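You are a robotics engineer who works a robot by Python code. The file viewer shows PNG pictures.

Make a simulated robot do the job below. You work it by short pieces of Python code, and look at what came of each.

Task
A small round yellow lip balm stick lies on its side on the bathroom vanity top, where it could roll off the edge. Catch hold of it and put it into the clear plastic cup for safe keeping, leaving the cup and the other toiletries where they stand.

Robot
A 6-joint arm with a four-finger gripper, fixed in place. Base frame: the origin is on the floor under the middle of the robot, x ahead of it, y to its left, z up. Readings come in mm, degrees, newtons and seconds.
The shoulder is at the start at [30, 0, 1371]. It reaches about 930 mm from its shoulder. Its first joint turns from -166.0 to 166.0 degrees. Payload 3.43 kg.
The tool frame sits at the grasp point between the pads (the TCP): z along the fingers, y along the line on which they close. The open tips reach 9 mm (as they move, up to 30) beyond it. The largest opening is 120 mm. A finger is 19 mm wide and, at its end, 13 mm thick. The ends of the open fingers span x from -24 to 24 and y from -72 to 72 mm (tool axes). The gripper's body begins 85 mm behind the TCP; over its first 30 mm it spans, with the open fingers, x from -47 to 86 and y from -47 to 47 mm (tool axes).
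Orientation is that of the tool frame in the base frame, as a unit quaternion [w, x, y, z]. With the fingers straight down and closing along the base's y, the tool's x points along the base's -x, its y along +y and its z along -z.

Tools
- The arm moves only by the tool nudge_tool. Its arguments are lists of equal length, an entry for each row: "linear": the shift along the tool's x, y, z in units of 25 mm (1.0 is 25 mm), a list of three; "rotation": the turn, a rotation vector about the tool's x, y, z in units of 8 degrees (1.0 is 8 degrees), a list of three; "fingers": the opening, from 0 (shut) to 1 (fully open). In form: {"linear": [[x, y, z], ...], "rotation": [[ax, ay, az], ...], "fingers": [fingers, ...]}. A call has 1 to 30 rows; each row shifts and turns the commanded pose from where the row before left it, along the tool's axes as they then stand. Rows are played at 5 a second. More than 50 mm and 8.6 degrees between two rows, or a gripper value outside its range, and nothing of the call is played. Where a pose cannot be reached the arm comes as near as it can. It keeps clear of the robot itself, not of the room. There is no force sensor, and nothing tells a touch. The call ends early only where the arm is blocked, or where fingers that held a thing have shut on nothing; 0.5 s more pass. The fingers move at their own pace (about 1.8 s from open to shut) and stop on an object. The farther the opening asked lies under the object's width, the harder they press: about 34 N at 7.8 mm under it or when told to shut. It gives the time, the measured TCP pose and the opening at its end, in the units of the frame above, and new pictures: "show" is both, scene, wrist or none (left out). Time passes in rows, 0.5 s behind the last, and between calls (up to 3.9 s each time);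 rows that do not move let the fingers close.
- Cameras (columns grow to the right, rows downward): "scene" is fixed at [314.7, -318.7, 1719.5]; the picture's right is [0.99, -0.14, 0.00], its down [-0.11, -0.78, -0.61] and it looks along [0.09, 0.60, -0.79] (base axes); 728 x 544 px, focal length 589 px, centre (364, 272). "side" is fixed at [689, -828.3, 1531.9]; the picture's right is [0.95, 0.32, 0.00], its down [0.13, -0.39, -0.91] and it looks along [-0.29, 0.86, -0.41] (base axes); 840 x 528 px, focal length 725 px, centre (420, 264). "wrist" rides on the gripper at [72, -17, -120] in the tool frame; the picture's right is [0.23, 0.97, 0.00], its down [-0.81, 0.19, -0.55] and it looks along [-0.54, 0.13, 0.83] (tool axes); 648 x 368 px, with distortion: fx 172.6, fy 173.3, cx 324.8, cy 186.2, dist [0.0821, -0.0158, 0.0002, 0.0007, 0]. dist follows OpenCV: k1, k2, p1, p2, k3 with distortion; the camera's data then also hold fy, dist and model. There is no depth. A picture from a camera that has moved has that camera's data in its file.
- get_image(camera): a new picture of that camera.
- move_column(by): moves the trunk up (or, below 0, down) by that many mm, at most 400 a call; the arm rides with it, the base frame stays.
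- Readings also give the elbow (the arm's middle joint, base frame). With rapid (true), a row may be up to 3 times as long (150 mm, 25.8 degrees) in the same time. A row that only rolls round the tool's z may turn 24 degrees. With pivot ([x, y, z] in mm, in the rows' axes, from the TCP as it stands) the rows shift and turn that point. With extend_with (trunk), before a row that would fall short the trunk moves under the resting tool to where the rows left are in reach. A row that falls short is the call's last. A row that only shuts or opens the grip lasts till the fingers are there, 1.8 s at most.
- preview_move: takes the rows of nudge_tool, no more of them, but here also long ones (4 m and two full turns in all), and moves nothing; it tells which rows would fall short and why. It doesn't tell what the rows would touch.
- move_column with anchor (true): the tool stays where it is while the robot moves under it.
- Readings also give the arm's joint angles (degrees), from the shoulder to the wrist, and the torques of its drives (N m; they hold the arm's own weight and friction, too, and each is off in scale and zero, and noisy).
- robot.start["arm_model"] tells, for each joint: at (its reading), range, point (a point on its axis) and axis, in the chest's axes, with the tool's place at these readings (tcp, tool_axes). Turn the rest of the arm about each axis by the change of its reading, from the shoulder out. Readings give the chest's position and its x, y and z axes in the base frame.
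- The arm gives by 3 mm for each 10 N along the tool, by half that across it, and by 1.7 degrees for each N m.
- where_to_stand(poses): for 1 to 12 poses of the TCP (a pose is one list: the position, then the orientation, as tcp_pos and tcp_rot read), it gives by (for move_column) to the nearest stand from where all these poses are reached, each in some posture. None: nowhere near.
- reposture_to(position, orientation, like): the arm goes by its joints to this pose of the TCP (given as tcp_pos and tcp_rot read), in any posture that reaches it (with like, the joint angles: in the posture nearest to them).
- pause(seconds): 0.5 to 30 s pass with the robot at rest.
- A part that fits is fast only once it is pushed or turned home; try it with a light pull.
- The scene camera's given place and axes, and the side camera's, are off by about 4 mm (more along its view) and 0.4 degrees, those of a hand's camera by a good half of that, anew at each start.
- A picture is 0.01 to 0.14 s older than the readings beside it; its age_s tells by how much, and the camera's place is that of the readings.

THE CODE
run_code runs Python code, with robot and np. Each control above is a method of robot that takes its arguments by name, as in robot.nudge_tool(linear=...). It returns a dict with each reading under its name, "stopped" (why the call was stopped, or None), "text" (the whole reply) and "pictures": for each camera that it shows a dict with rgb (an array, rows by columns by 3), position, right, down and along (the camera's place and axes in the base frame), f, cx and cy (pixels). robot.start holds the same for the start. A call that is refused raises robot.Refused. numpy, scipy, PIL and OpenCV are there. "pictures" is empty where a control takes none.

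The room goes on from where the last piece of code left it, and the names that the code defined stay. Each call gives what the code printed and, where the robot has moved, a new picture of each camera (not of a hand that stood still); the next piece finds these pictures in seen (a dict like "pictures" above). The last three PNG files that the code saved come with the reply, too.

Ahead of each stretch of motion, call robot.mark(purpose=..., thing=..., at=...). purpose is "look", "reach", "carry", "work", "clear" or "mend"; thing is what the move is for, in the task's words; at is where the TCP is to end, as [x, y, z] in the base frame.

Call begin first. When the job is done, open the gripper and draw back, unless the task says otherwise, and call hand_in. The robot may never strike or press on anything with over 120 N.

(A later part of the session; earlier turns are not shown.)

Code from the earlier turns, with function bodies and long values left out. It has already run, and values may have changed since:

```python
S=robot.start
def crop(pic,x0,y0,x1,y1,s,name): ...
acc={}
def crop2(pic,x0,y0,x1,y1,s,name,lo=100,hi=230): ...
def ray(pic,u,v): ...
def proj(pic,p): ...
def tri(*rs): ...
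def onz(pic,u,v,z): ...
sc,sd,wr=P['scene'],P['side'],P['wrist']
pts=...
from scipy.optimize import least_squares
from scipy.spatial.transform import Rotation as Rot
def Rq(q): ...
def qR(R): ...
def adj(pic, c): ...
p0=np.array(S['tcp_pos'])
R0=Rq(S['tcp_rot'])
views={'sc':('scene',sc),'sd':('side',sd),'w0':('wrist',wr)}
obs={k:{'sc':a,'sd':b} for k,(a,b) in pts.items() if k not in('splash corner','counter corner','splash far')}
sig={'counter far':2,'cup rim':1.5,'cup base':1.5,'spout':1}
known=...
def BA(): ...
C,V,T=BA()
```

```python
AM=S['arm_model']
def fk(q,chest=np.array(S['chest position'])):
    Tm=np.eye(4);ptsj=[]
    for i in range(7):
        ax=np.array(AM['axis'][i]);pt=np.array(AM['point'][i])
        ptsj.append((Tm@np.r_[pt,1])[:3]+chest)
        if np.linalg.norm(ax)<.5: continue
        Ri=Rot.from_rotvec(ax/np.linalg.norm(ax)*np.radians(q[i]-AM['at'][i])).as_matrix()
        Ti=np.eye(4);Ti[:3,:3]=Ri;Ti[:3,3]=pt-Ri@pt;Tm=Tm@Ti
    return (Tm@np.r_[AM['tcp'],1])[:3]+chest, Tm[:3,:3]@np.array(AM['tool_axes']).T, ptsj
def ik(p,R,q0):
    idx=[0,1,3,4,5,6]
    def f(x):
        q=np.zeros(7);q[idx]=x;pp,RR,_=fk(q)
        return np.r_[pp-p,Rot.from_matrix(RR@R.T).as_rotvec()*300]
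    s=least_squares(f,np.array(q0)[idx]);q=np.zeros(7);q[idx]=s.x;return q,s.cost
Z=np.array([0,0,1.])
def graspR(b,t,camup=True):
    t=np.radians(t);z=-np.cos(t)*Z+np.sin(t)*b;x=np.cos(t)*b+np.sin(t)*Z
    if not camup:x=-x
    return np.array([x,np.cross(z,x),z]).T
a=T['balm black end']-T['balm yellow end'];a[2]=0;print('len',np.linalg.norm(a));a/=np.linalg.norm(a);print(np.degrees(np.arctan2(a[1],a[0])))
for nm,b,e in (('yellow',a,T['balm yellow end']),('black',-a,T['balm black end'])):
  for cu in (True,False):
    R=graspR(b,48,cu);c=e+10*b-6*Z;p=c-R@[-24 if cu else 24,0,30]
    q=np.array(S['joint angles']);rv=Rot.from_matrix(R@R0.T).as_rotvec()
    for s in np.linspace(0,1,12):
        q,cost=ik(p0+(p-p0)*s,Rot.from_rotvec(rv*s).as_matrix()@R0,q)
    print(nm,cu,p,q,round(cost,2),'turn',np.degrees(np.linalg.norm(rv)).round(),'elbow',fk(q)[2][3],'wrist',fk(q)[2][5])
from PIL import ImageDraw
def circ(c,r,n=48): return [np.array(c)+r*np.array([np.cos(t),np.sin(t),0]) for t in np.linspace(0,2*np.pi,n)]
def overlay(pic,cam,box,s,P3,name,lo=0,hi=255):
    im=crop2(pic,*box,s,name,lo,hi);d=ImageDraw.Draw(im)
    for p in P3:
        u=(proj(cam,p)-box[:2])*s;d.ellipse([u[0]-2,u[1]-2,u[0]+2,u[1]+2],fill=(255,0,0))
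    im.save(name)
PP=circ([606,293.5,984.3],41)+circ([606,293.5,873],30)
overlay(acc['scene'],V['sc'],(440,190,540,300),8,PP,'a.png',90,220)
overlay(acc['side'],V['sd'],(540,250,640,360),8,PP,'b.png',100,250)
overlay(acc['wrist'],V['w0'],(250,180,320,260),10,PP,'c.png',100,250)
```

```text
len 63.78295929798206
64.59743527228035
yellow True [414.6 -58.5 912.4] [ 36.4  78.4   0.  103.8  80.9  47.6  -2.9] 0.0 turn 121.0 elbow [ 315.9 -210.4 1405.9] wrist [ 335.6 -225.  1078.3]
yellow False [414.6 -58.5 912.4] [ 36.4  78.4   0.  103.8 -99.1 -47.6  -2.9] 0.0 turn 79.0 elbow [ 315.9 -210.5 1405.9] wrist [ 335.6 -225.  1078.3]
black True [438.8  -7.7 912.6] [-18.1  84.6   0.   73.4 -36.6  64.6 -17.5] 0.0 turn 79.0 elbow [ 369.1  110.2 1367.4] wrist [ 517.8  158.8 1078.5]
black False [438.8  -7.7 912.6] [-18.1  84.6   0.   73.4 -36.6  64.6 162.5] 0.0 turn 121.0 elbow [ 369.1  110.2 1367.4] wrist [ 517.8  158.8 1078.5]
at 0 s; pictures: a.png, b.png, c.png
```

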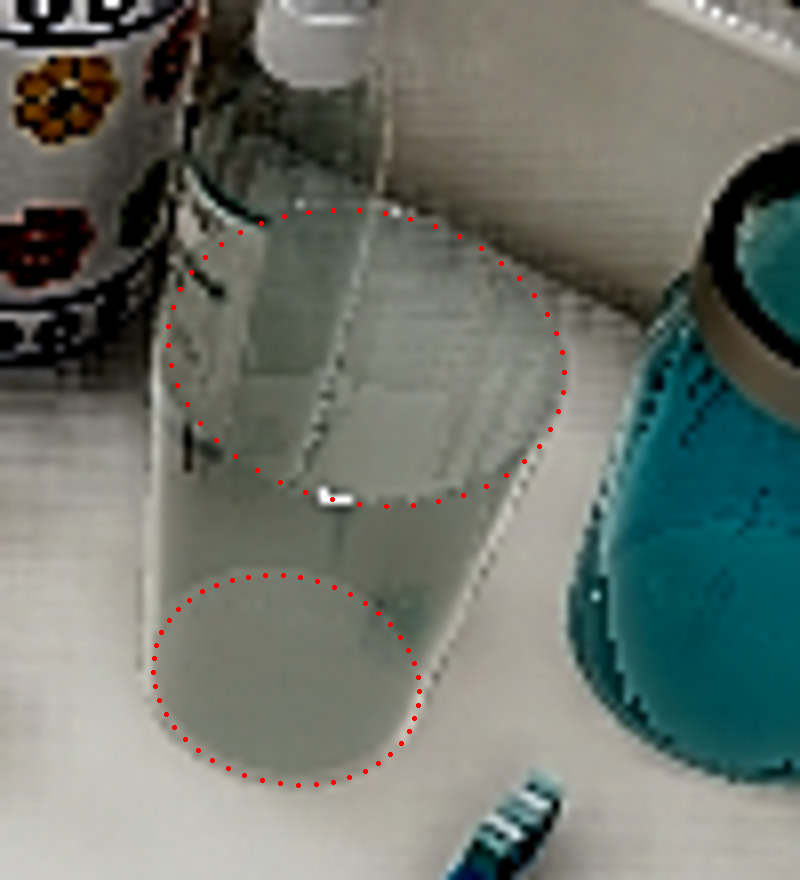

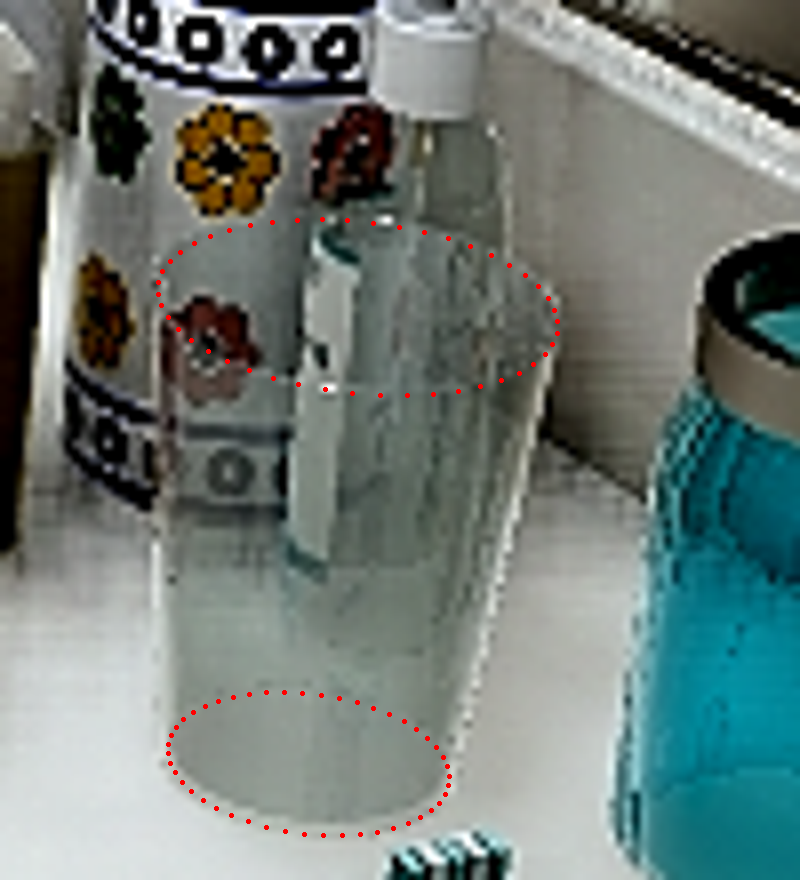

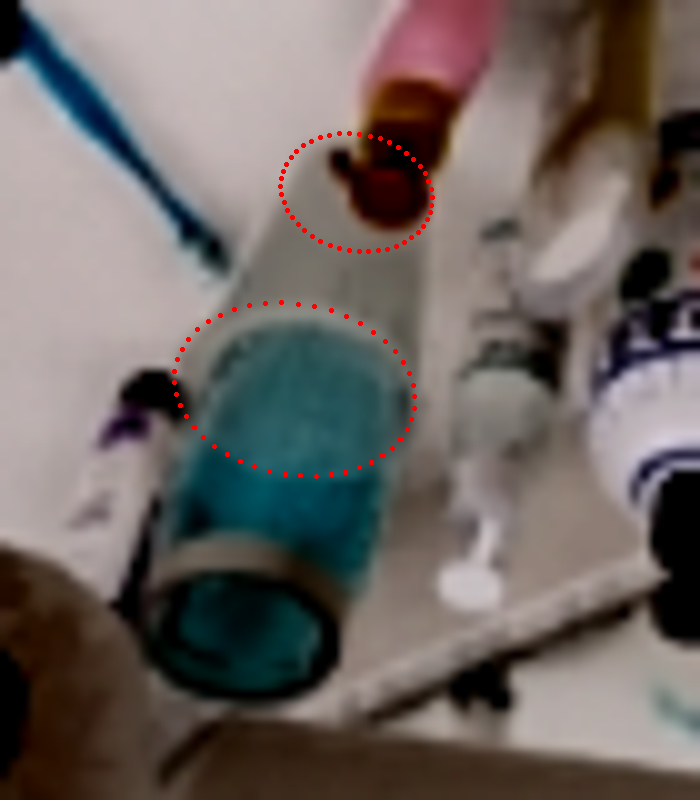

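```python
def prof(n,ramp=0.3):
    t=(np.arange(n)+.5)/n
    v=np.sin(np.clip(np.minimum(t,1-t)/ramp,0,1)*np.pi/2)
    return np.cumsum(v)/v.sum()
def rows(p,R,poses,fing):
    lin=[];rot=[]
    for pp,RR in poses:
        lin.append((R.T@(pp-p)/25).tolist());rot.append((np.degrees(Rot.from_matrix(R.T@RR).as_rotvec())/8).tolist());p,R=pp,RR
    print('max step',max(np.linalg.norm(lin,axis=1))*25,'max turn',max(np.linalg.norm(rot,axis=1))*8)
    return dict(linear=lin,rotation=rot,fingers=[float(f) for f in (fing if np.ndim(fing) else [fing]*len(poses))])
def slerp(Ra,Rb,s): return Rot.from_rotvec(Rot.from_matrix(Rb@Ra.T).as_rotvec()*s).as_matrix()@Ra
b=-a;Rg=graspR(b,45)
cg=T['balm black end']+12*b-6*Z;pg=cg-Rg@[-24,0,30]
ppre=pg+45*Z-15*b
print(pg,ppre)
ss=prof(16)
mv=rows(p0,R0,[(p0+(ppre-p0)*s,slerp(R0,Rg,s)) for s in ss],[1+(0.36-1)*min(1,s*1.15) for s in ss])
print(robot.preview_move(**mv)['text'])
```

```text
[437.1 -11.3 912.9] [443.5   2.2 957.9]
max step 43.777710288135765 max turn 6.1719492631540795
every row is in reach
at 0 s; pictures: scene, wrist, side
```

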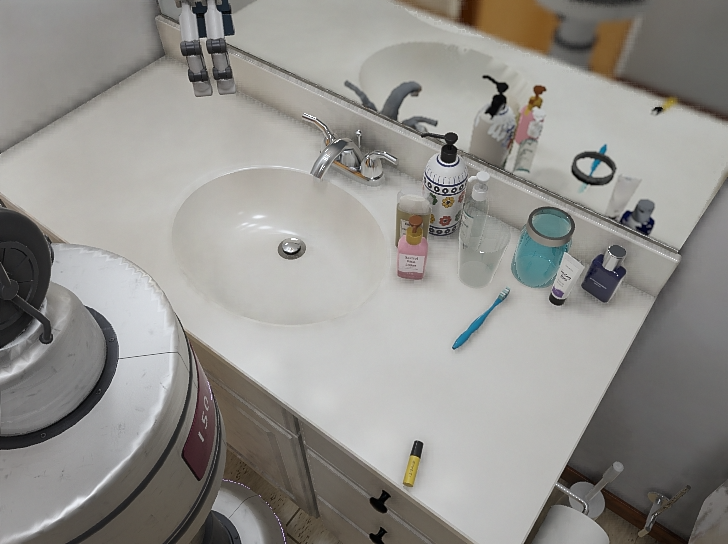

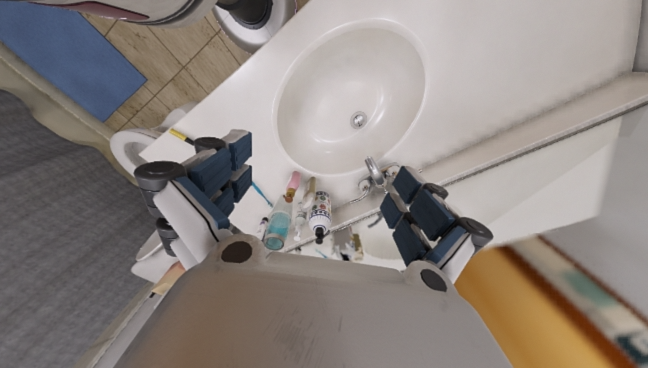

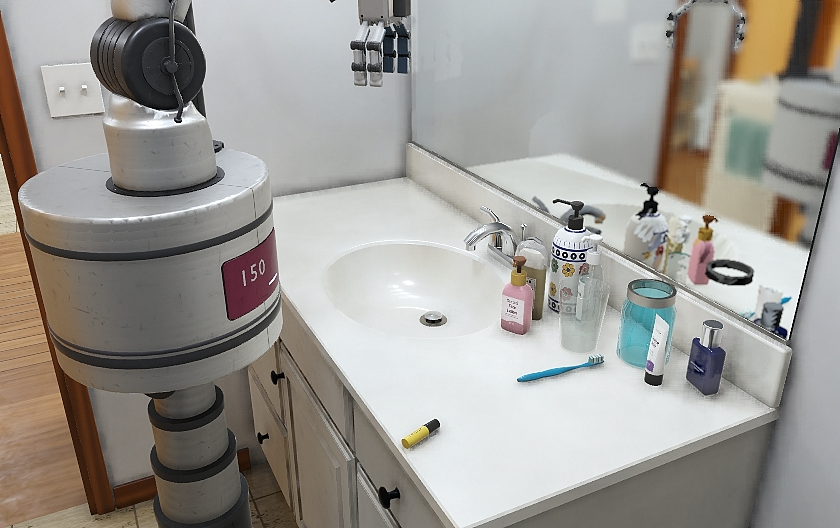

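```python
robot.mark(purpose='reach',thing='yellow lip balm stick',at=ppre.tolist())
r1=robot.nudge_tool(**mv)
print(r1['text'])
```

```text
clock: 3.6
tcp_pos: [446.1, 2.2, 955.1]
tcp_rot: [-0.324, -0.492, 0.782, -0.204]
gripper_width: 43.6
joint angles: [-18.1, 76.7, 0.0, 79.8, -35.0, 63.0, -18.9]
joint torques: [1.35, -20.61, -0.88, -4.05, -0.5, 1.4, 0.21]
elbow: [365.6, 107.5, 1413.1]
joints allow a turn about the tool's z of: [190.0, -150.0]
trunk travel left (down, up): [-282.0, 158.0]
chest position: [1.3, -0.3, 1371.1]
chest axes: [[1.0, 0.0, -0.0001], [0.0, 1.0, 0.0], [0.0001, 0.0, 1.0]]
at 4 s; pictures: scene, wrist, side
```

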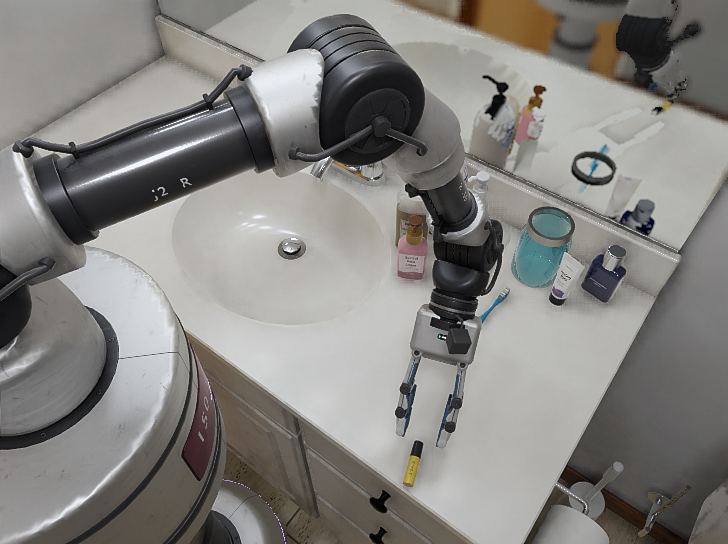

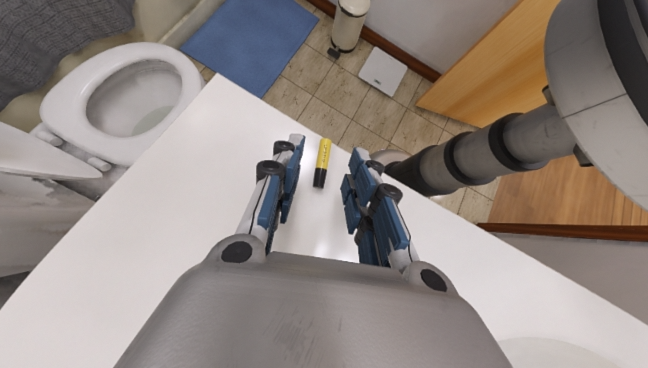

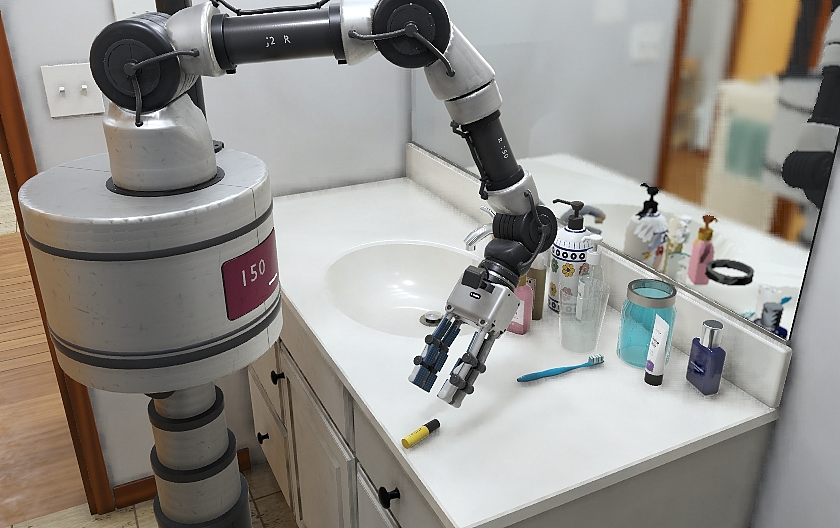

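```python
def grab(n=5):
    acc={}
    for cam in ['scene','side','wrist']:
        L=[]
        for i in range(n if cam=='wrist' else 2):
            r=robot.get_image(camera=cam)
            L.append(r['pictures'][cam]['rgb'].astype(float))
        acc[cam]=dict(r['pictures'][cam]); acc[cam]['rgb']=np.mean(L,0).astype(np.uint8)
    return acc
A1=grab()
def camM(p): return np.array([p['right'],p['down'],p['along']]).T
Mct=R0.T@camM(wr);pct=R0.T@(wr['position']-p0);print(pct)
def toolpose(w):
    R=Rot.from_matrix(camM(w)@Mct.T).as_matrix();return w['position']-R@pct,R
p1,R1=toolpose(A1['wrist']);print(p1,np.degrees(Rot.from_matrix(Rg.T@R1).as_rotvec()),np.degrees(Rot.from_matrix(Rg.T@Rq(r1['tcp_rot'])).as_rotvec()))
print(fk(r1['joint angles'])[0],fk(S['joint angles'])[0])
w1=adj(A1['wrist'],C['wrist'])
PP=[p1+R1@[x,y,30] for x in (-24,-5,5,24) for y in (-21.8,21.8)]+[T['balm yellow end'],T['balm black end'],T['balm seam']]
overlay(A1['scene'],V['sc'],(380,380,480,495),9,PP,'a.png')
overlay(A1['side'],V['sd'],(390,345,495,455),9,PP,'b.png')
overlay(A1['wrist'],w1,(265,120,385,230),9,PP,'c.png')
```

```text
[  70.8  -16.  -119.5]
[447.3   2.3 957.1] [-0.1  0.1  0.2] [-0.2  0.   0.2]
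[446.7   2.2 956.5] [ 223.8  366.5 1303.1]
at 4 s; pictures: a.png, b.png, c.png
```

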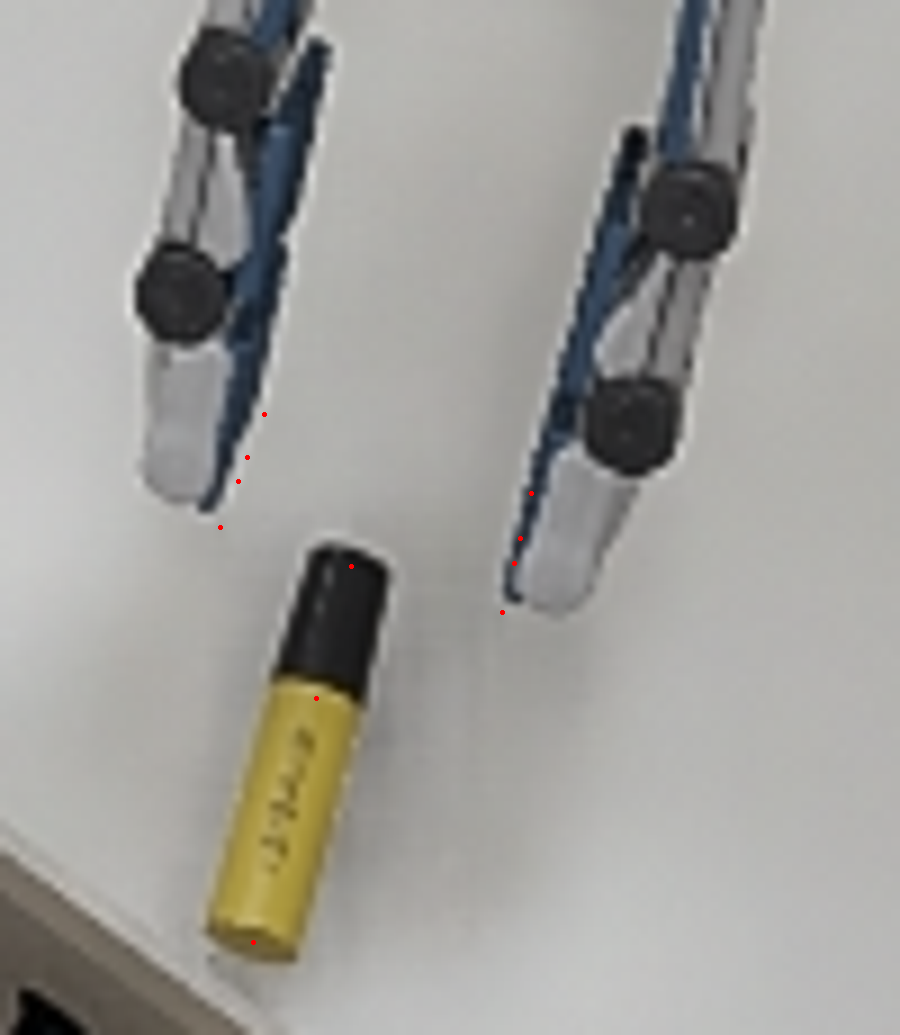

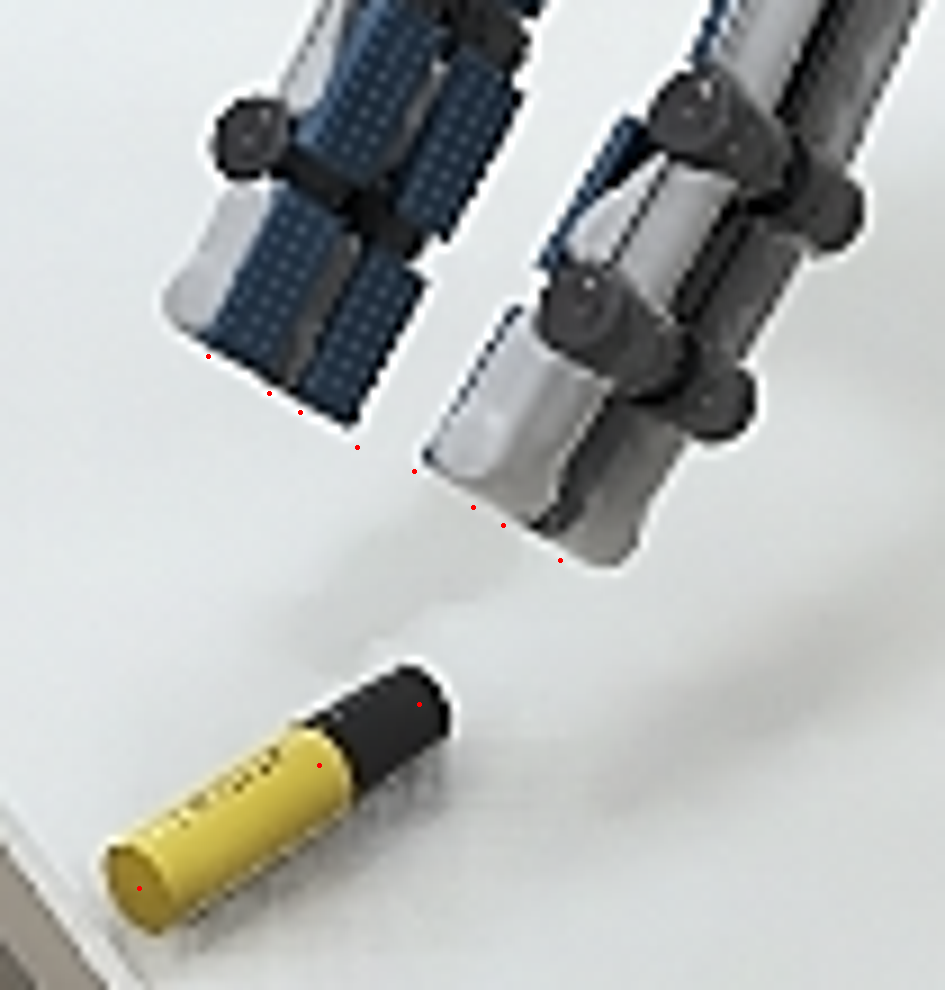

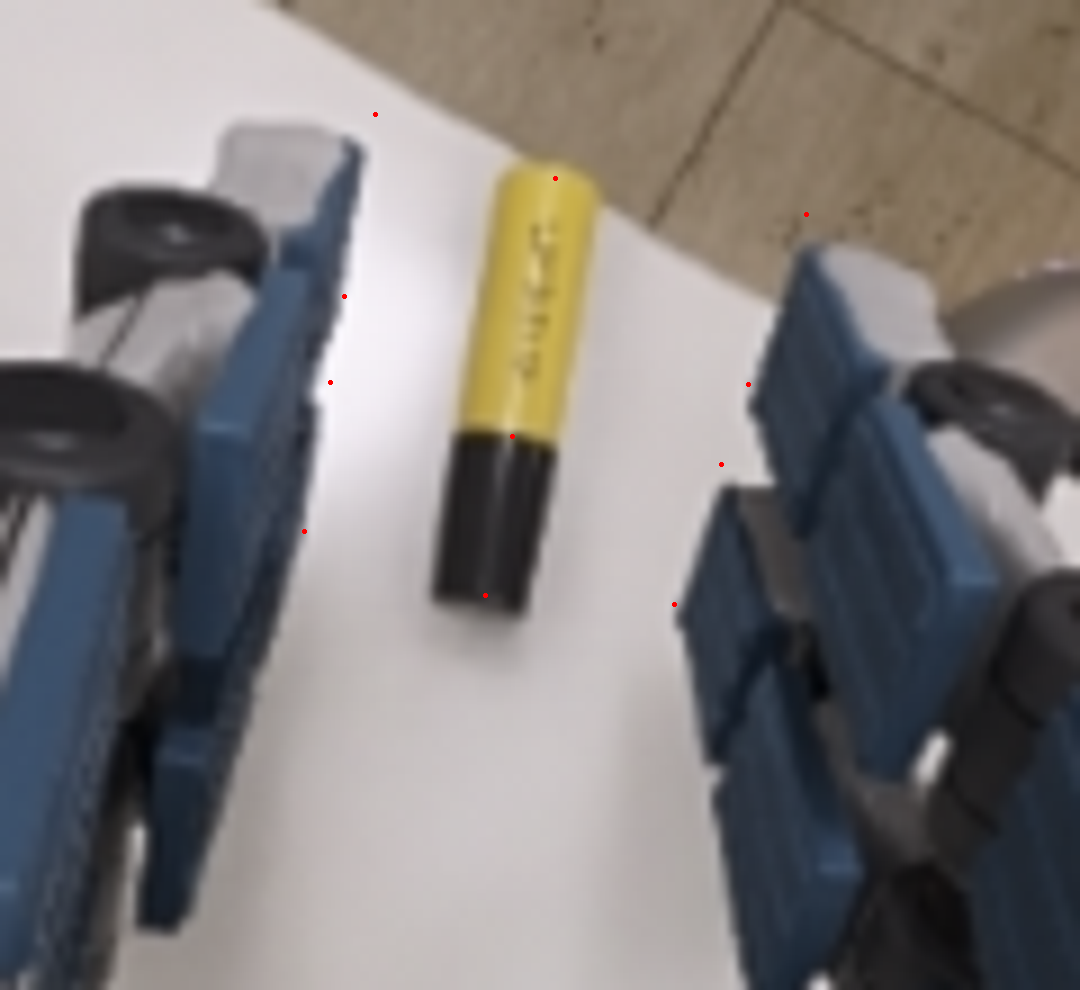

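```python
pct=np.array([72,-17,-120.])
p0t,R0t=toolpose(wr);p1,R1=toolpose(A1['wrist']);print(p0t,p1)
views['w1']=('wrist',A1['wrist'])
W=lambda x,y:(265+x/9,120+y/9);SC=lambda x,y:(380+x/9,380+y/9);SD=lambda x,y:(390+x/9,345+y/9)
obs['balm yellow end']['w1']=W(550,185);obs['balm black end']['w1']=W(478,606);obs['balm seam']['w1']=W(507,440)
obs['balm black end']['sc']=SC(349,566);obs['balm black end']['sd']=SD(422,702)
obs['balm seam']['sc']=SC(319,698);obs['balm seam']['sd']=SD(320,764)
obs['tip++']={'sc':SC(213,513),'sd':SD(207,339),'w1':W(803,245)}
obs['tip+-']={'sc':SC(505,600),'sd':SD(421,457),'w1':W(364,148)}
obs['tip-+']={'sd':SD(353,428),'w1':W(679,620)}
obs['kn1+']={'sc':SC(182,293),'sd':SD(247,136)}
obs['kn1-']={'sc':SC(633,425),'sd':SD(582,305),'w1':W(170,228)}
obs['kn2-']={'sc':SC(690,212),'sd':SD(697,112),'w1':W(45,415)}
obs['0kn2-']={'sd':(330+170/8,362/8),'w0':(140+72/4,100+270/4)};sig['0kn2-']=1
obs['0tip++']={'sd':(330+426/8,578/8),'w0':(230+1205/7,140+182/7)}
obs['0tip-+']={'sc':(234.5,34.5),'sd':(330+617/8,588/8),'w0':(230+1050/7,140+470/7)}
known=[]
C,V,T=BA()
for k in T:
    if k[:2] in('ti','kn','ba'): print(k,R1.T@(T[k]-p1))
    if k[0]=='0': print(k,R0t.T@(T[k]-p0t))
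for uv in [(236.5,252),(433.5,280)]:
    o,d=ray(V['w1'],*uv);o=R1.T@(o-p1);d=R1.T@d
    for x in (26,28,30): print(o+d*(x-o[0])/d[0])
crop(A1['scene'],380,260,520,500,5,'a.png')
```

```text
[ 223.6  367.5 1303.5] [446.6   3.2 955.9]
{'scene': array([-0.02, -0.15,  0.05,  0.39,  0.15, -4.47]), 'side': array([-0.37,  0.17,  0.22,  1.97,  1.58,  1.78]), 'wrist': array([-0.03, -0.23,  0.26,  0.42, -0.83, -1.83])} 11.430448928272837
balm yellow end [412.7 -62.9 878.7] [1.3 2.  2.3] [array([0. , 0.2]), array([-0. , -0.3]), array([ 0.2, -0.3]), array([-0.2,  0.1])]
balm black end [440.2  -4.5 878.2] [1.2 1.8 2.5] [array([ 0.1, -0.2]), array([-0.2,  0.1]), array([-0., -0.])]
cup rim [607.4 294.1 981.3] [2.3 5.4 5. ] [array([-0.1,  0.1]), array([ 0.1, -0.1])]
cup base [605.9 293.1 872.4] [2.4 5.8 5.8] [array([ 0.3, -0.3]), array([-0.4,  0.2])]
white pump top [ 611.8  364.8 1046.8] [1.4 1.9 3. ] [array([ 0.3, -0.1]), array([-0.3,  0. ]), array([ 0.1, -0.1])]
black pump top [ 569.3  430.4 1080.9] [1.5 1.9 3. ] [array([0., 0.]), array([-0., -0.]), array([ 0., -0.])]
black pump tip [ 524.1  450.9 1072.2] [1.5 2.8 3.3] [array([ 0.2, -0.2]), array([-0.2,  0.2])]
pink pump top [ 490.8  317.5 1008.9] [1.3 1.8 2.8] [array([0. , 0.1]), array([-0. , -0.1]), array([ 0.1, -0. ])]
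jar rim [714.1 287.1 999.6] [1.5 2.  3. ] [array([-0.3, -0.1]), array([0.3, 0. ]), array([-0.4, -0.2])]
perfume top [807.  224.6 983.4] [1.6 2.3 3.2] [array([ 0.1, -0.1]), array([-0.1,  0.1])]
tb tip [529.2 147.3 874.8] [1.3 2.3 3. ] [array([-0.2,  0.2]), array([ 0.2, -0.1])]
drain [274.3 508.2 748.4] [1.9 2.7 3.9] [array([0. , 0.1]), array([-0.1, -0. ]), array([0.1, 0.2])]
counter far [   1.8 1110.4  863.1] [ 5.1 18.7 12.6] [array([ 0.4, -0.5]), array([-0.1,  0.1]), array([-0.1, -0.5])]
rod [438.8 630.8 944.6] [1.9 2.6 3.8] [array([ 0. , -0.1]), array([-0.3,  0.2]), array([0. , 0.4])]
spout [339.6 529.4 931. ] [2.1 3.5 4.2] [array([-0.6, -0.1]), array([0.3, 0.2]), array([-0.3,  0.4])]
lever [330.6 690.6 953.6] [2.1 4.8 4.4] [array([-0.3,  0.3]), array([ 0.4, -0.2])]
balm seam [430.2 -26.3 879.7] [1.3 1.9 2.4] [array([-0.3,  0.1]), array([-0.1, -0. ]), array([-0.2,  0.2]), array([-0.3,  0.2])]
tip++ [410.5 -21.1 951.9] [1.3 1.8 2.1] [array([ 0. , -0.2]), array([0.3, 0.4]), array([ 0.2, -0.1])]
tip+- [451.  -40.2 951.6] [1.2 1.9 2.2] [array([-0.2, -0.4]), array([0.1, 0.3]), array([-0. , -0.2])]
tip-+ [424.5   8.9 919.1] [1.3 1.8 2.4] [array([0.1, 0. ]), array([ 0., -0.])]
kn1+ [408.8   4.1 974.4] [1.3 2.  2.4] [array([-0.3,  0.3]), array([ 0.4, -0.1])]
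kn1- [471.8 -25.8 974.7] [1.1 1.8 2.2] [array([ 0.1, -0. ]), array([0.1, 0. ]), array([ 0.1, -0. ])]
kn2- [482.8  -5.1 999. ] [1.1 1.7 2.2] [array([0.4, 0.3]), array([-0.4, -0.2]), array([0. , 0.1])]
0kn2- [ 199.   292.2 1358.5] [1.9 2.2 2.6] [array([-0.1,  0. ]), array([0., 0.])]
0tip++ [ 200.8  428.7 1292.9] [1.6 1.5 2.7] [array([ 0.1, -0.1]), array([-0. , -0.1])]
0tip-+ [ 246.6  428.5 1293.3] [1.6 1.4 2.5] [array([0.1, 0. ]), array([-0. , -0.1]), array([ 0., -0.])]
balm yellow end [ -2.2   2.1 107.1]
balm black end [-48.1   2.5  61.7]
balm seam [-30.1   2.1  77.7]
tip++ [23.7 22.1 29.4]
tip+- [ 23.3 -22.7  29.4]
tip-+ [-23.   22.5  29.1]
kn1+ [24.1 34.5 -2.1]
kn1- [ 24.1 -35.2  -2.4]
kn2- [ 24.7 -36.2 -36.3]
0kn2- [ 24.5 -75.3 -55. ]
0tip++ [23.  61.2 10.6]
0tip-+ [-22.8  61.1  10.2]
[ 26.  -31.5 -89.5]
[ 28.  -30.9 -90.8]
[ 30.  -30.3 -92.2]
[ 26.   30.  -89.3]
[ 28.   28.  -90.6]
[ 30.  26. -92.]
at 4 s; pictures: a.png
```

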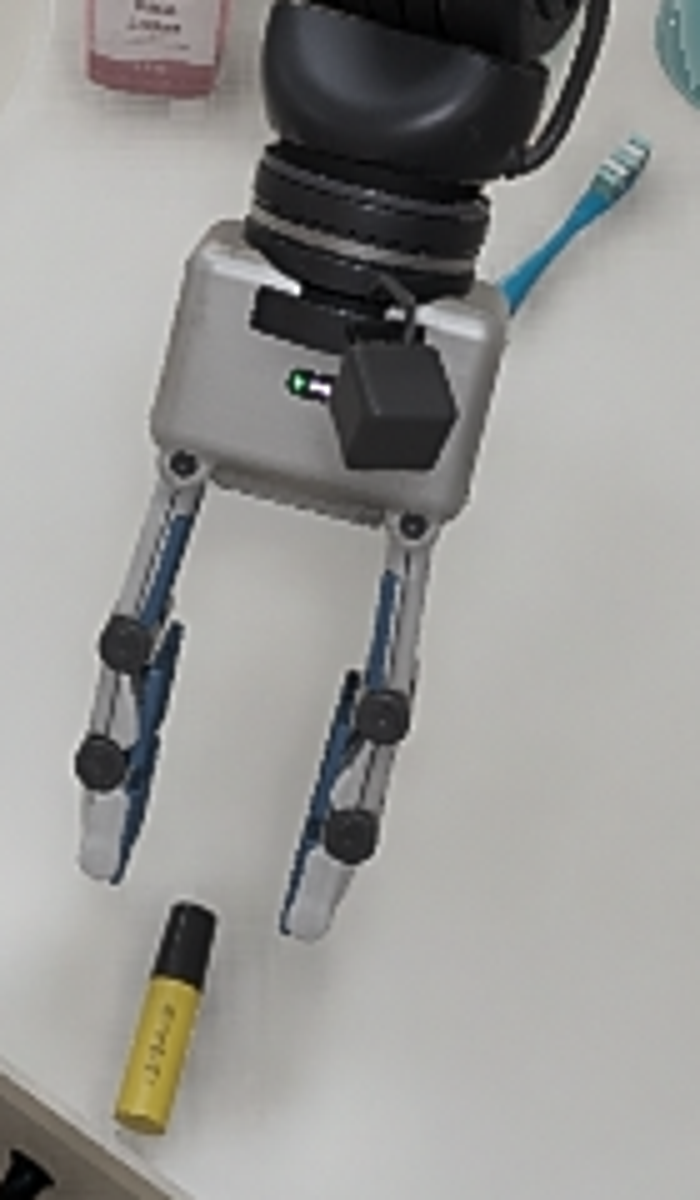

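```python
a=T['balm black end']-T['balm yellow end'];a[2]=0;a/=np.linalg.norm(a);b=-a
cg=T['balm black end']+12*b;cg[2]=872.7
pg=cg-R1@[-23.5,0,30];print(pg,pg-p1)
ss=prof(7,.4)
mv=rows(p1,R1,[(p1+(pg-p1)*s,R1) for s in ss],[0.36+(0.28-0.36)*s for s in ss])
robot.mark(purpose='reach',thing='yellow lip balm stick',at=pg.tolist())
r2=robot.nudge_tool(**mv);print(r2['text'])
A2=grab();p2,R2=toolpose(A2['wrist']);print(p2,fk(r2['joint angles'])[0])
hw=r2['gripper_width']/2
PP=[p2+R2@[x,y,29.5] for x in (-23.3,-5,5,23.3) for y in (-hw,hw)]+[T['balm yellow end'],T['balm black end'],T['balm seam']]
overlay(A2['scene'],V['sc'],(380,400,470,495),10,PP,'a.png')
overlay(A2['side'],V['sd'],(385,370,480,460),10,PP,'b.png')
overlay(A2['wrist'],adj(A2['wrist'],C['wrist']),(265,110,385,220),9,PP,'c.png')
```

```text
[437.1 -11.2 910.5] [ -9.5 -14.3 -45.4]
max step 9.669778821479289 max turn 0.0
clock: 5.4
tcp_pos: [433.7, -11.0, 910.3]
tcp_rot: [-0.323, -0.494, 0.781, -0.205]
gripper_width: 33.4
joint angles: [-17.0, 82.6, 0.0, 77.3, -37.0, 60.1, -17.0]
joint torques: [1.94, -20.01, -0.91, -3.62, -0.51, 1.43, 0.26]
elbow: [370.3, 106.3, 1379.3]
joints allow a turn about the tool's z of: [190.0, -150.0]
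trunk travel left (down, up): [-282.0, 158.0]
chest position: [1.2, -0.3, 1371.1]
chest axes: [[1.0, 0.0, 0.0], [0.0, 1.0, 0.0], [0.0, 0.0, 1.0]]
[436.  -11.5 910.7] [435.9 -11.8 911.1]
at 5 s; pictures: scene, wrist, side, a.png, b.png, c.png
```

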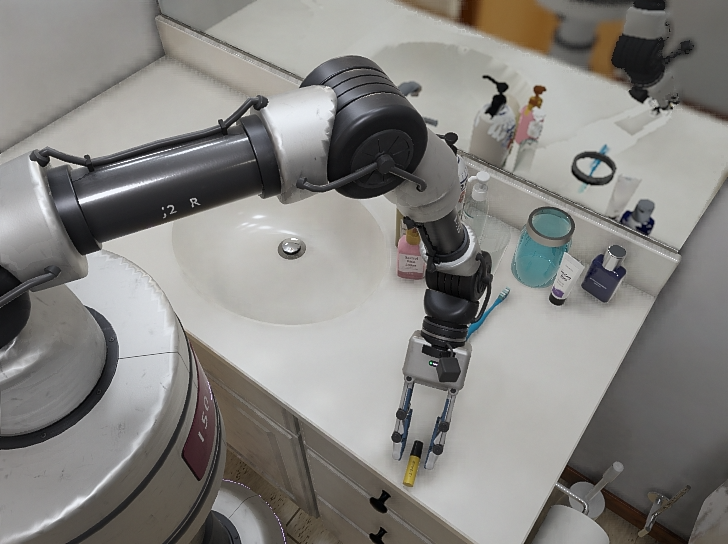

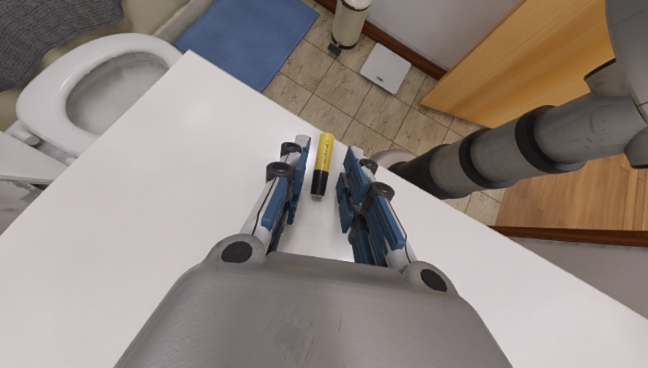

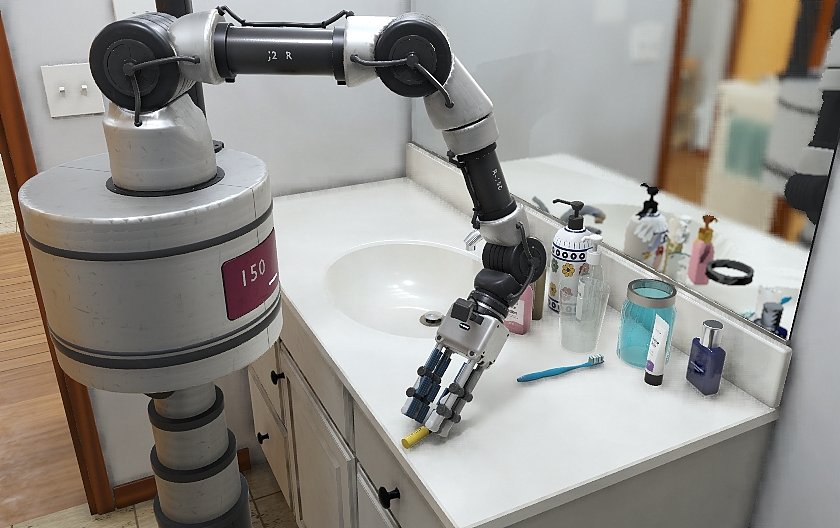

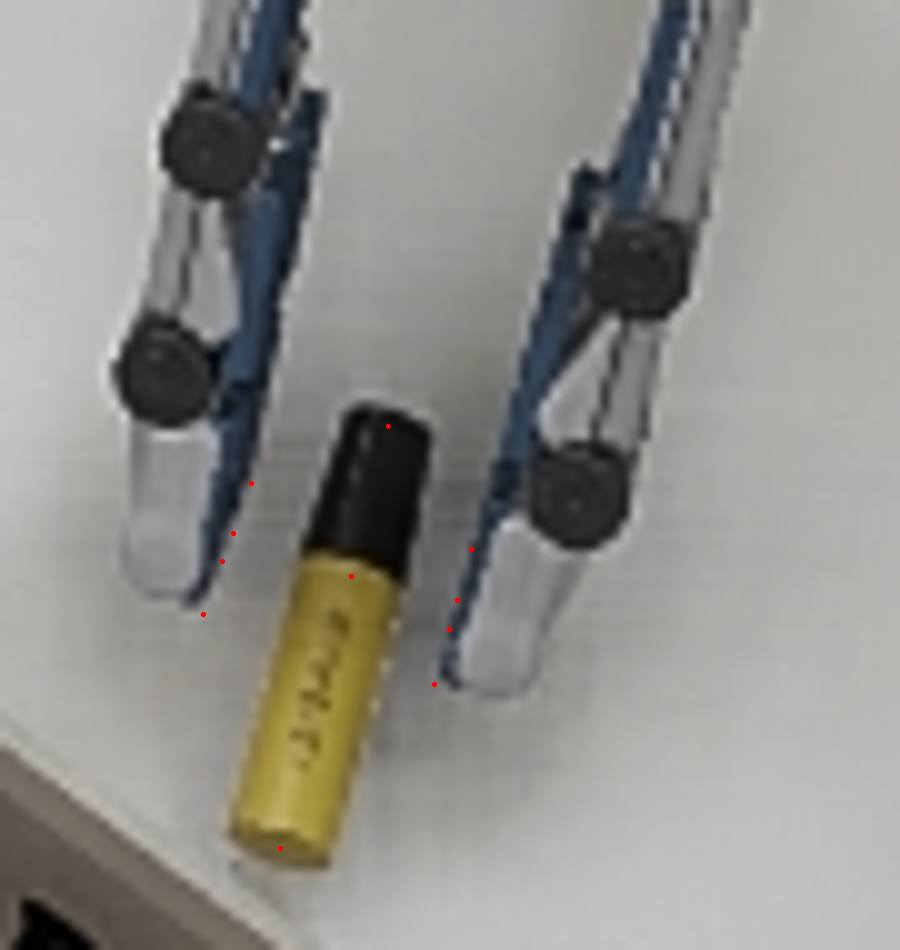

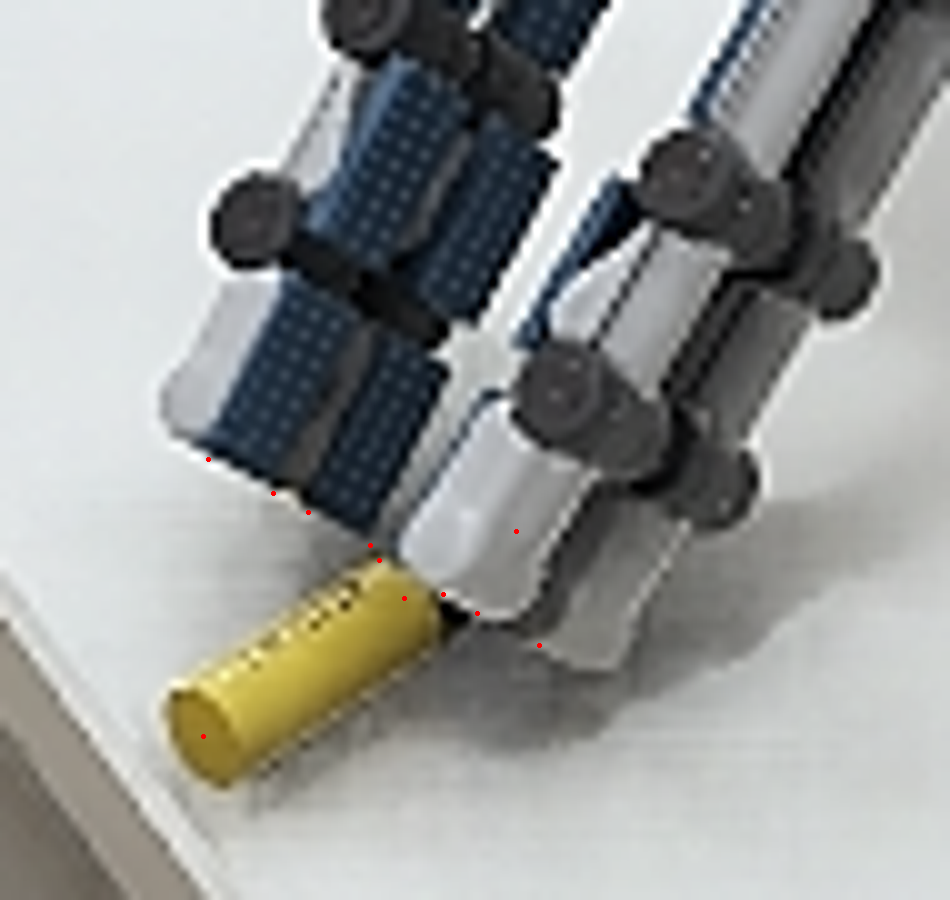

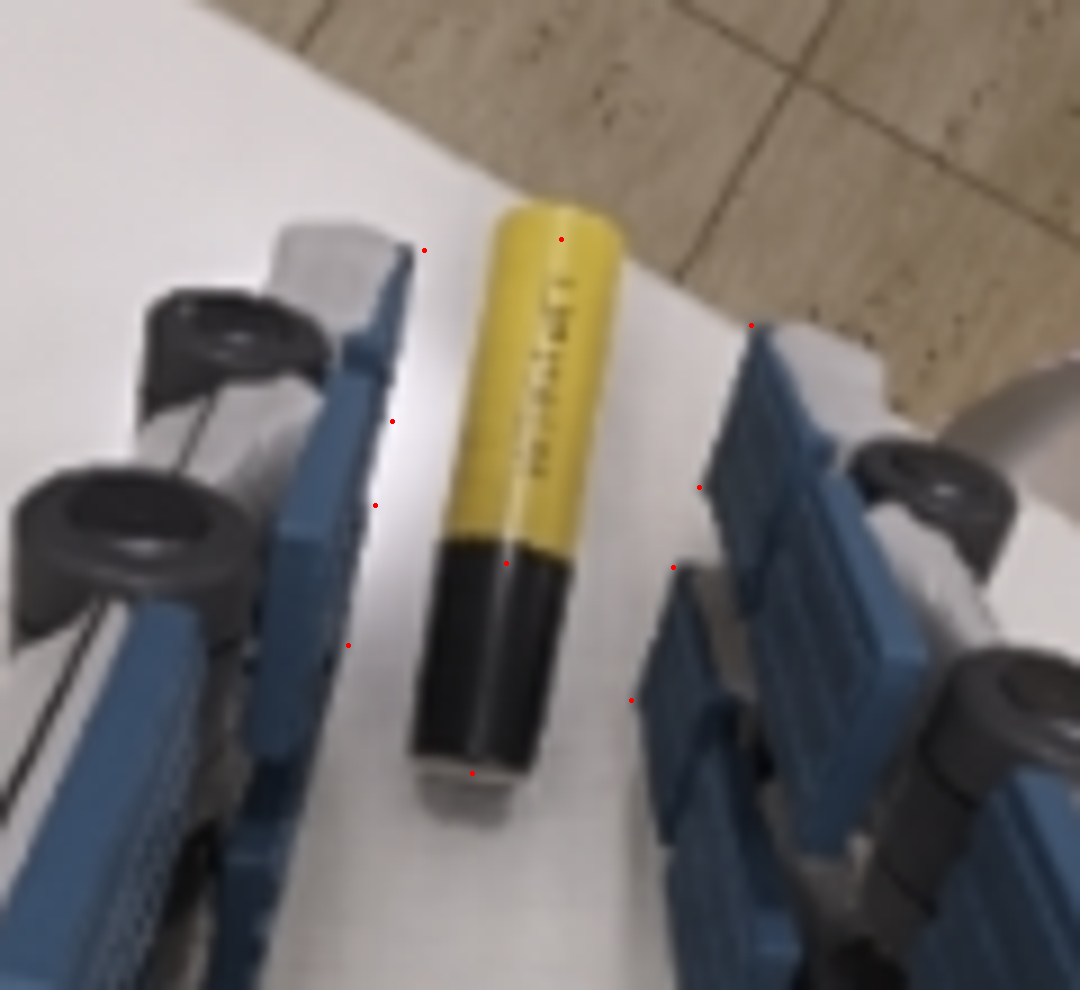

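```python
robot.mark(purpose='reach',thing='yellow lip balm stick',at=(p2-Z).tolist())
mv=rows(p2,R2,[(p2-Z*s,R2) for s in (0.6,1,1,1,1)],[0.22,0.16,0.11,0.06,0.06])
r3=robot.nudge_tool(**mv);print(r3['text'])
A3=grab();p3,R3=toolpose(A3['wrist']);print(p3,fk(r3['joint angles'])[0])
crop(A3['scene'],380,400,470,495,8,'a.png')
crop(A3['side'],385,370,480,460,8,'b.png')
crop(A3['wrist'],265,110,385,220,7,'c.png')
```

```text
max step 0.6000000000000226 max turn 0.0
clock: 7.3
tcp_pos: [433.7, -11.1, 910.2]
tcp_rot: [-0.323, -0.494, 0.781, -0.205]
gripper_width: 17.5
joint angles: [-17.0, 82.6, 0.0, 77.3, -37.0, 60.1, -17.0]
joint torques: [2.0, -19.82, -1.14, -3.63, -0.36, 1.53, 0.25]
elbow: [370.3, 106.3, 1379.3]
joints allow a turn about the tool's z of: [190.0, -150.0]
trunk travel left (down, up): [-282.0, 158.0]
chest position: [1.2, -0.3, 1371.1]
chest axes: [[1.0, 0.0, 0.0], [0.0, 1.0, 0.0], [0.0, 0.0, 1.0]]
[436.  -11.5 910.6] [435.9 -11.8 911.1]
at 7 s; pictures: scene, wrist, side, a.png, b.png, c.png
```

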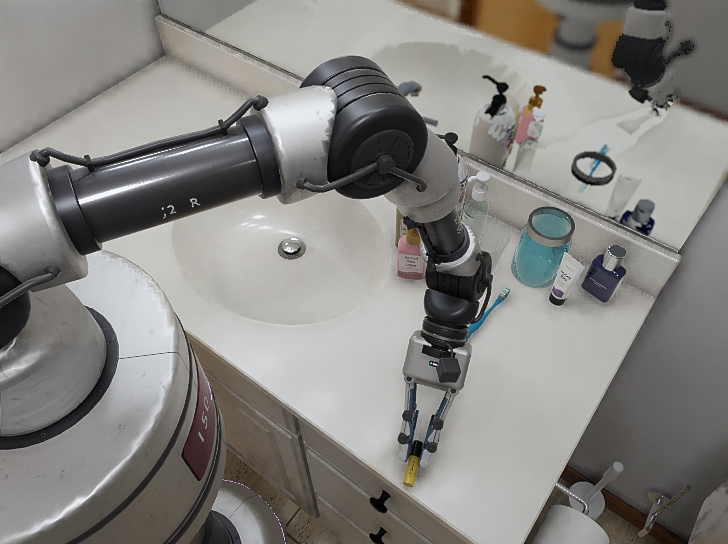

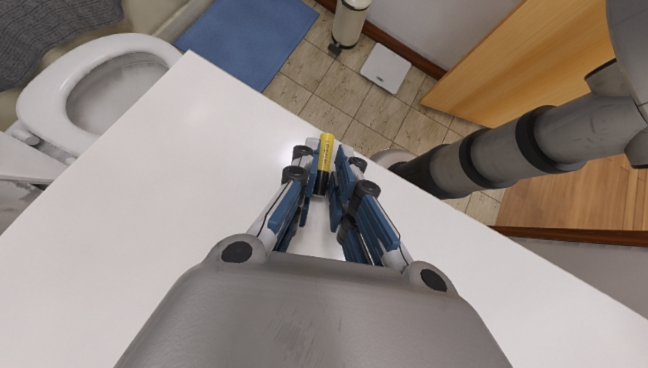

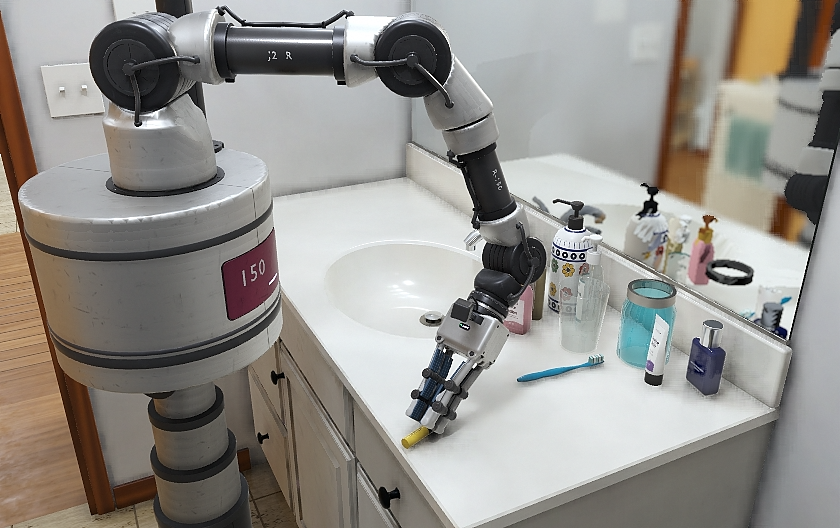

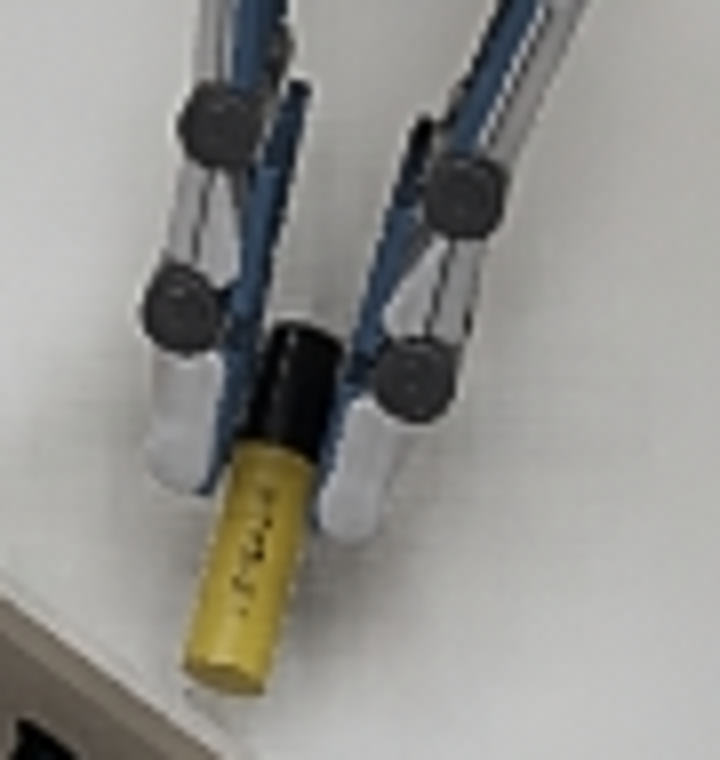

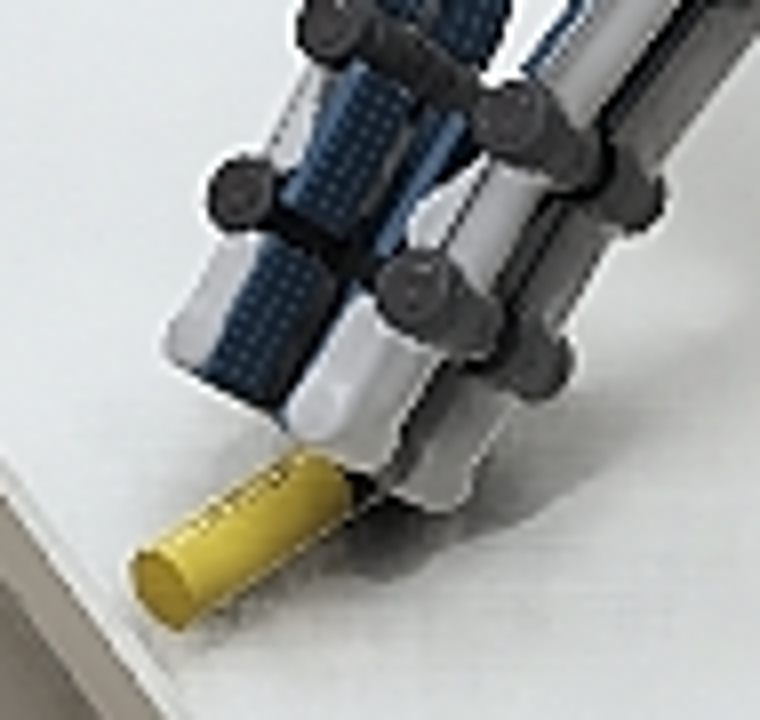

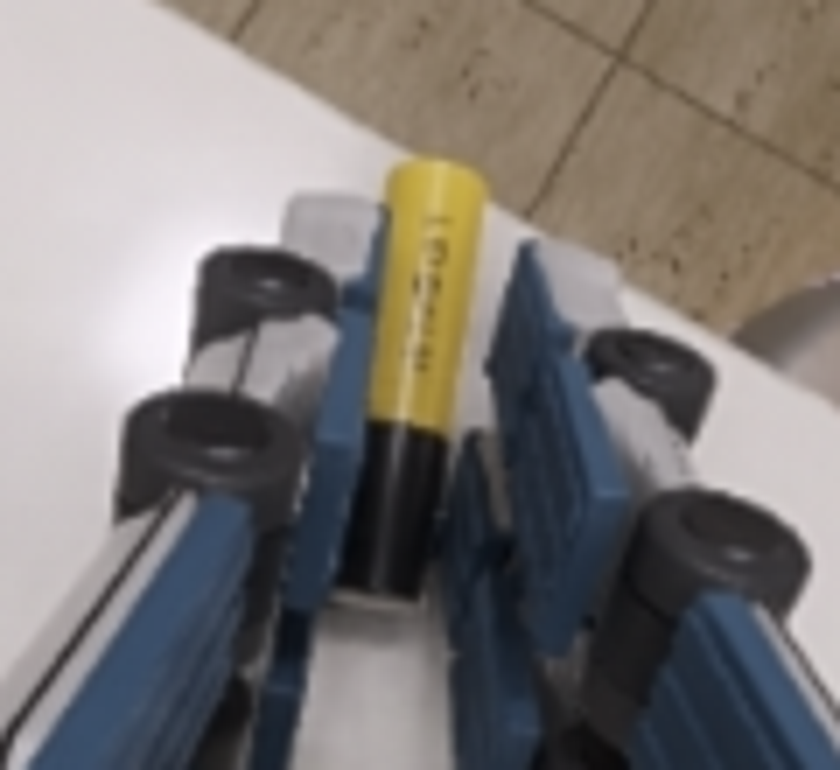

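```python
pl=p3+28*Z+12*a
robot.mark(purpose='carry',thing='yellow lip balm stick',at=pl.tolist())
ss=prof(5,.4)
mv=rows(p3,R3,[(p3+28*Z*s+12*a*s*s,R3) for s in ss],0.06)
r4=robot.nudge_tool(**mv);print(r4['text'])
A4=grab();p4,R4=toolpose(A4['wrist']);print(p4,fk(r4['joint angles'])[0])
crop(A4['scene'],380,385,470,480,8,'a.png')
crop(A4['side'],385,355,480,445,8,'b.png')
crop(A4['wrist'],265,110,385,220,7,'c.png')
```

```text
max step 8.565707700535711 max turn 0.0
clock: 8.7
tcp_pos: [440.0, 0.8, 939.0]
tcp_rot: [-0.323, -0.494, 0.781, -0.205]
gripper_width: 17.5
joint angles: [-18.1, 78.9, 0.0, 79.1, -35.6, 61.8, -17.9]
joint torques: [2.13, -19.39, -0.82, -4.41, -0.31, 1.56, 0.16]
elbow: [367.3, 112.7, 1400.0]
joints allow a turn about the tool's z of: [190.0, -150.0]
trunk travel left (down, up): [-282.0, 158.0]
chest position: [1.2, -0.4, 1371.1]
chest axes: [[1.0, 0.0, 0.0], [0.0, 1.0, 0.0], [0.0, 0.0, 1.0]]
[441.7   0.3 938.8] [441.3  -0.1 938.9]
at 9 s; pictures: scene, wrist, side, a.png, b.png, c.png
```

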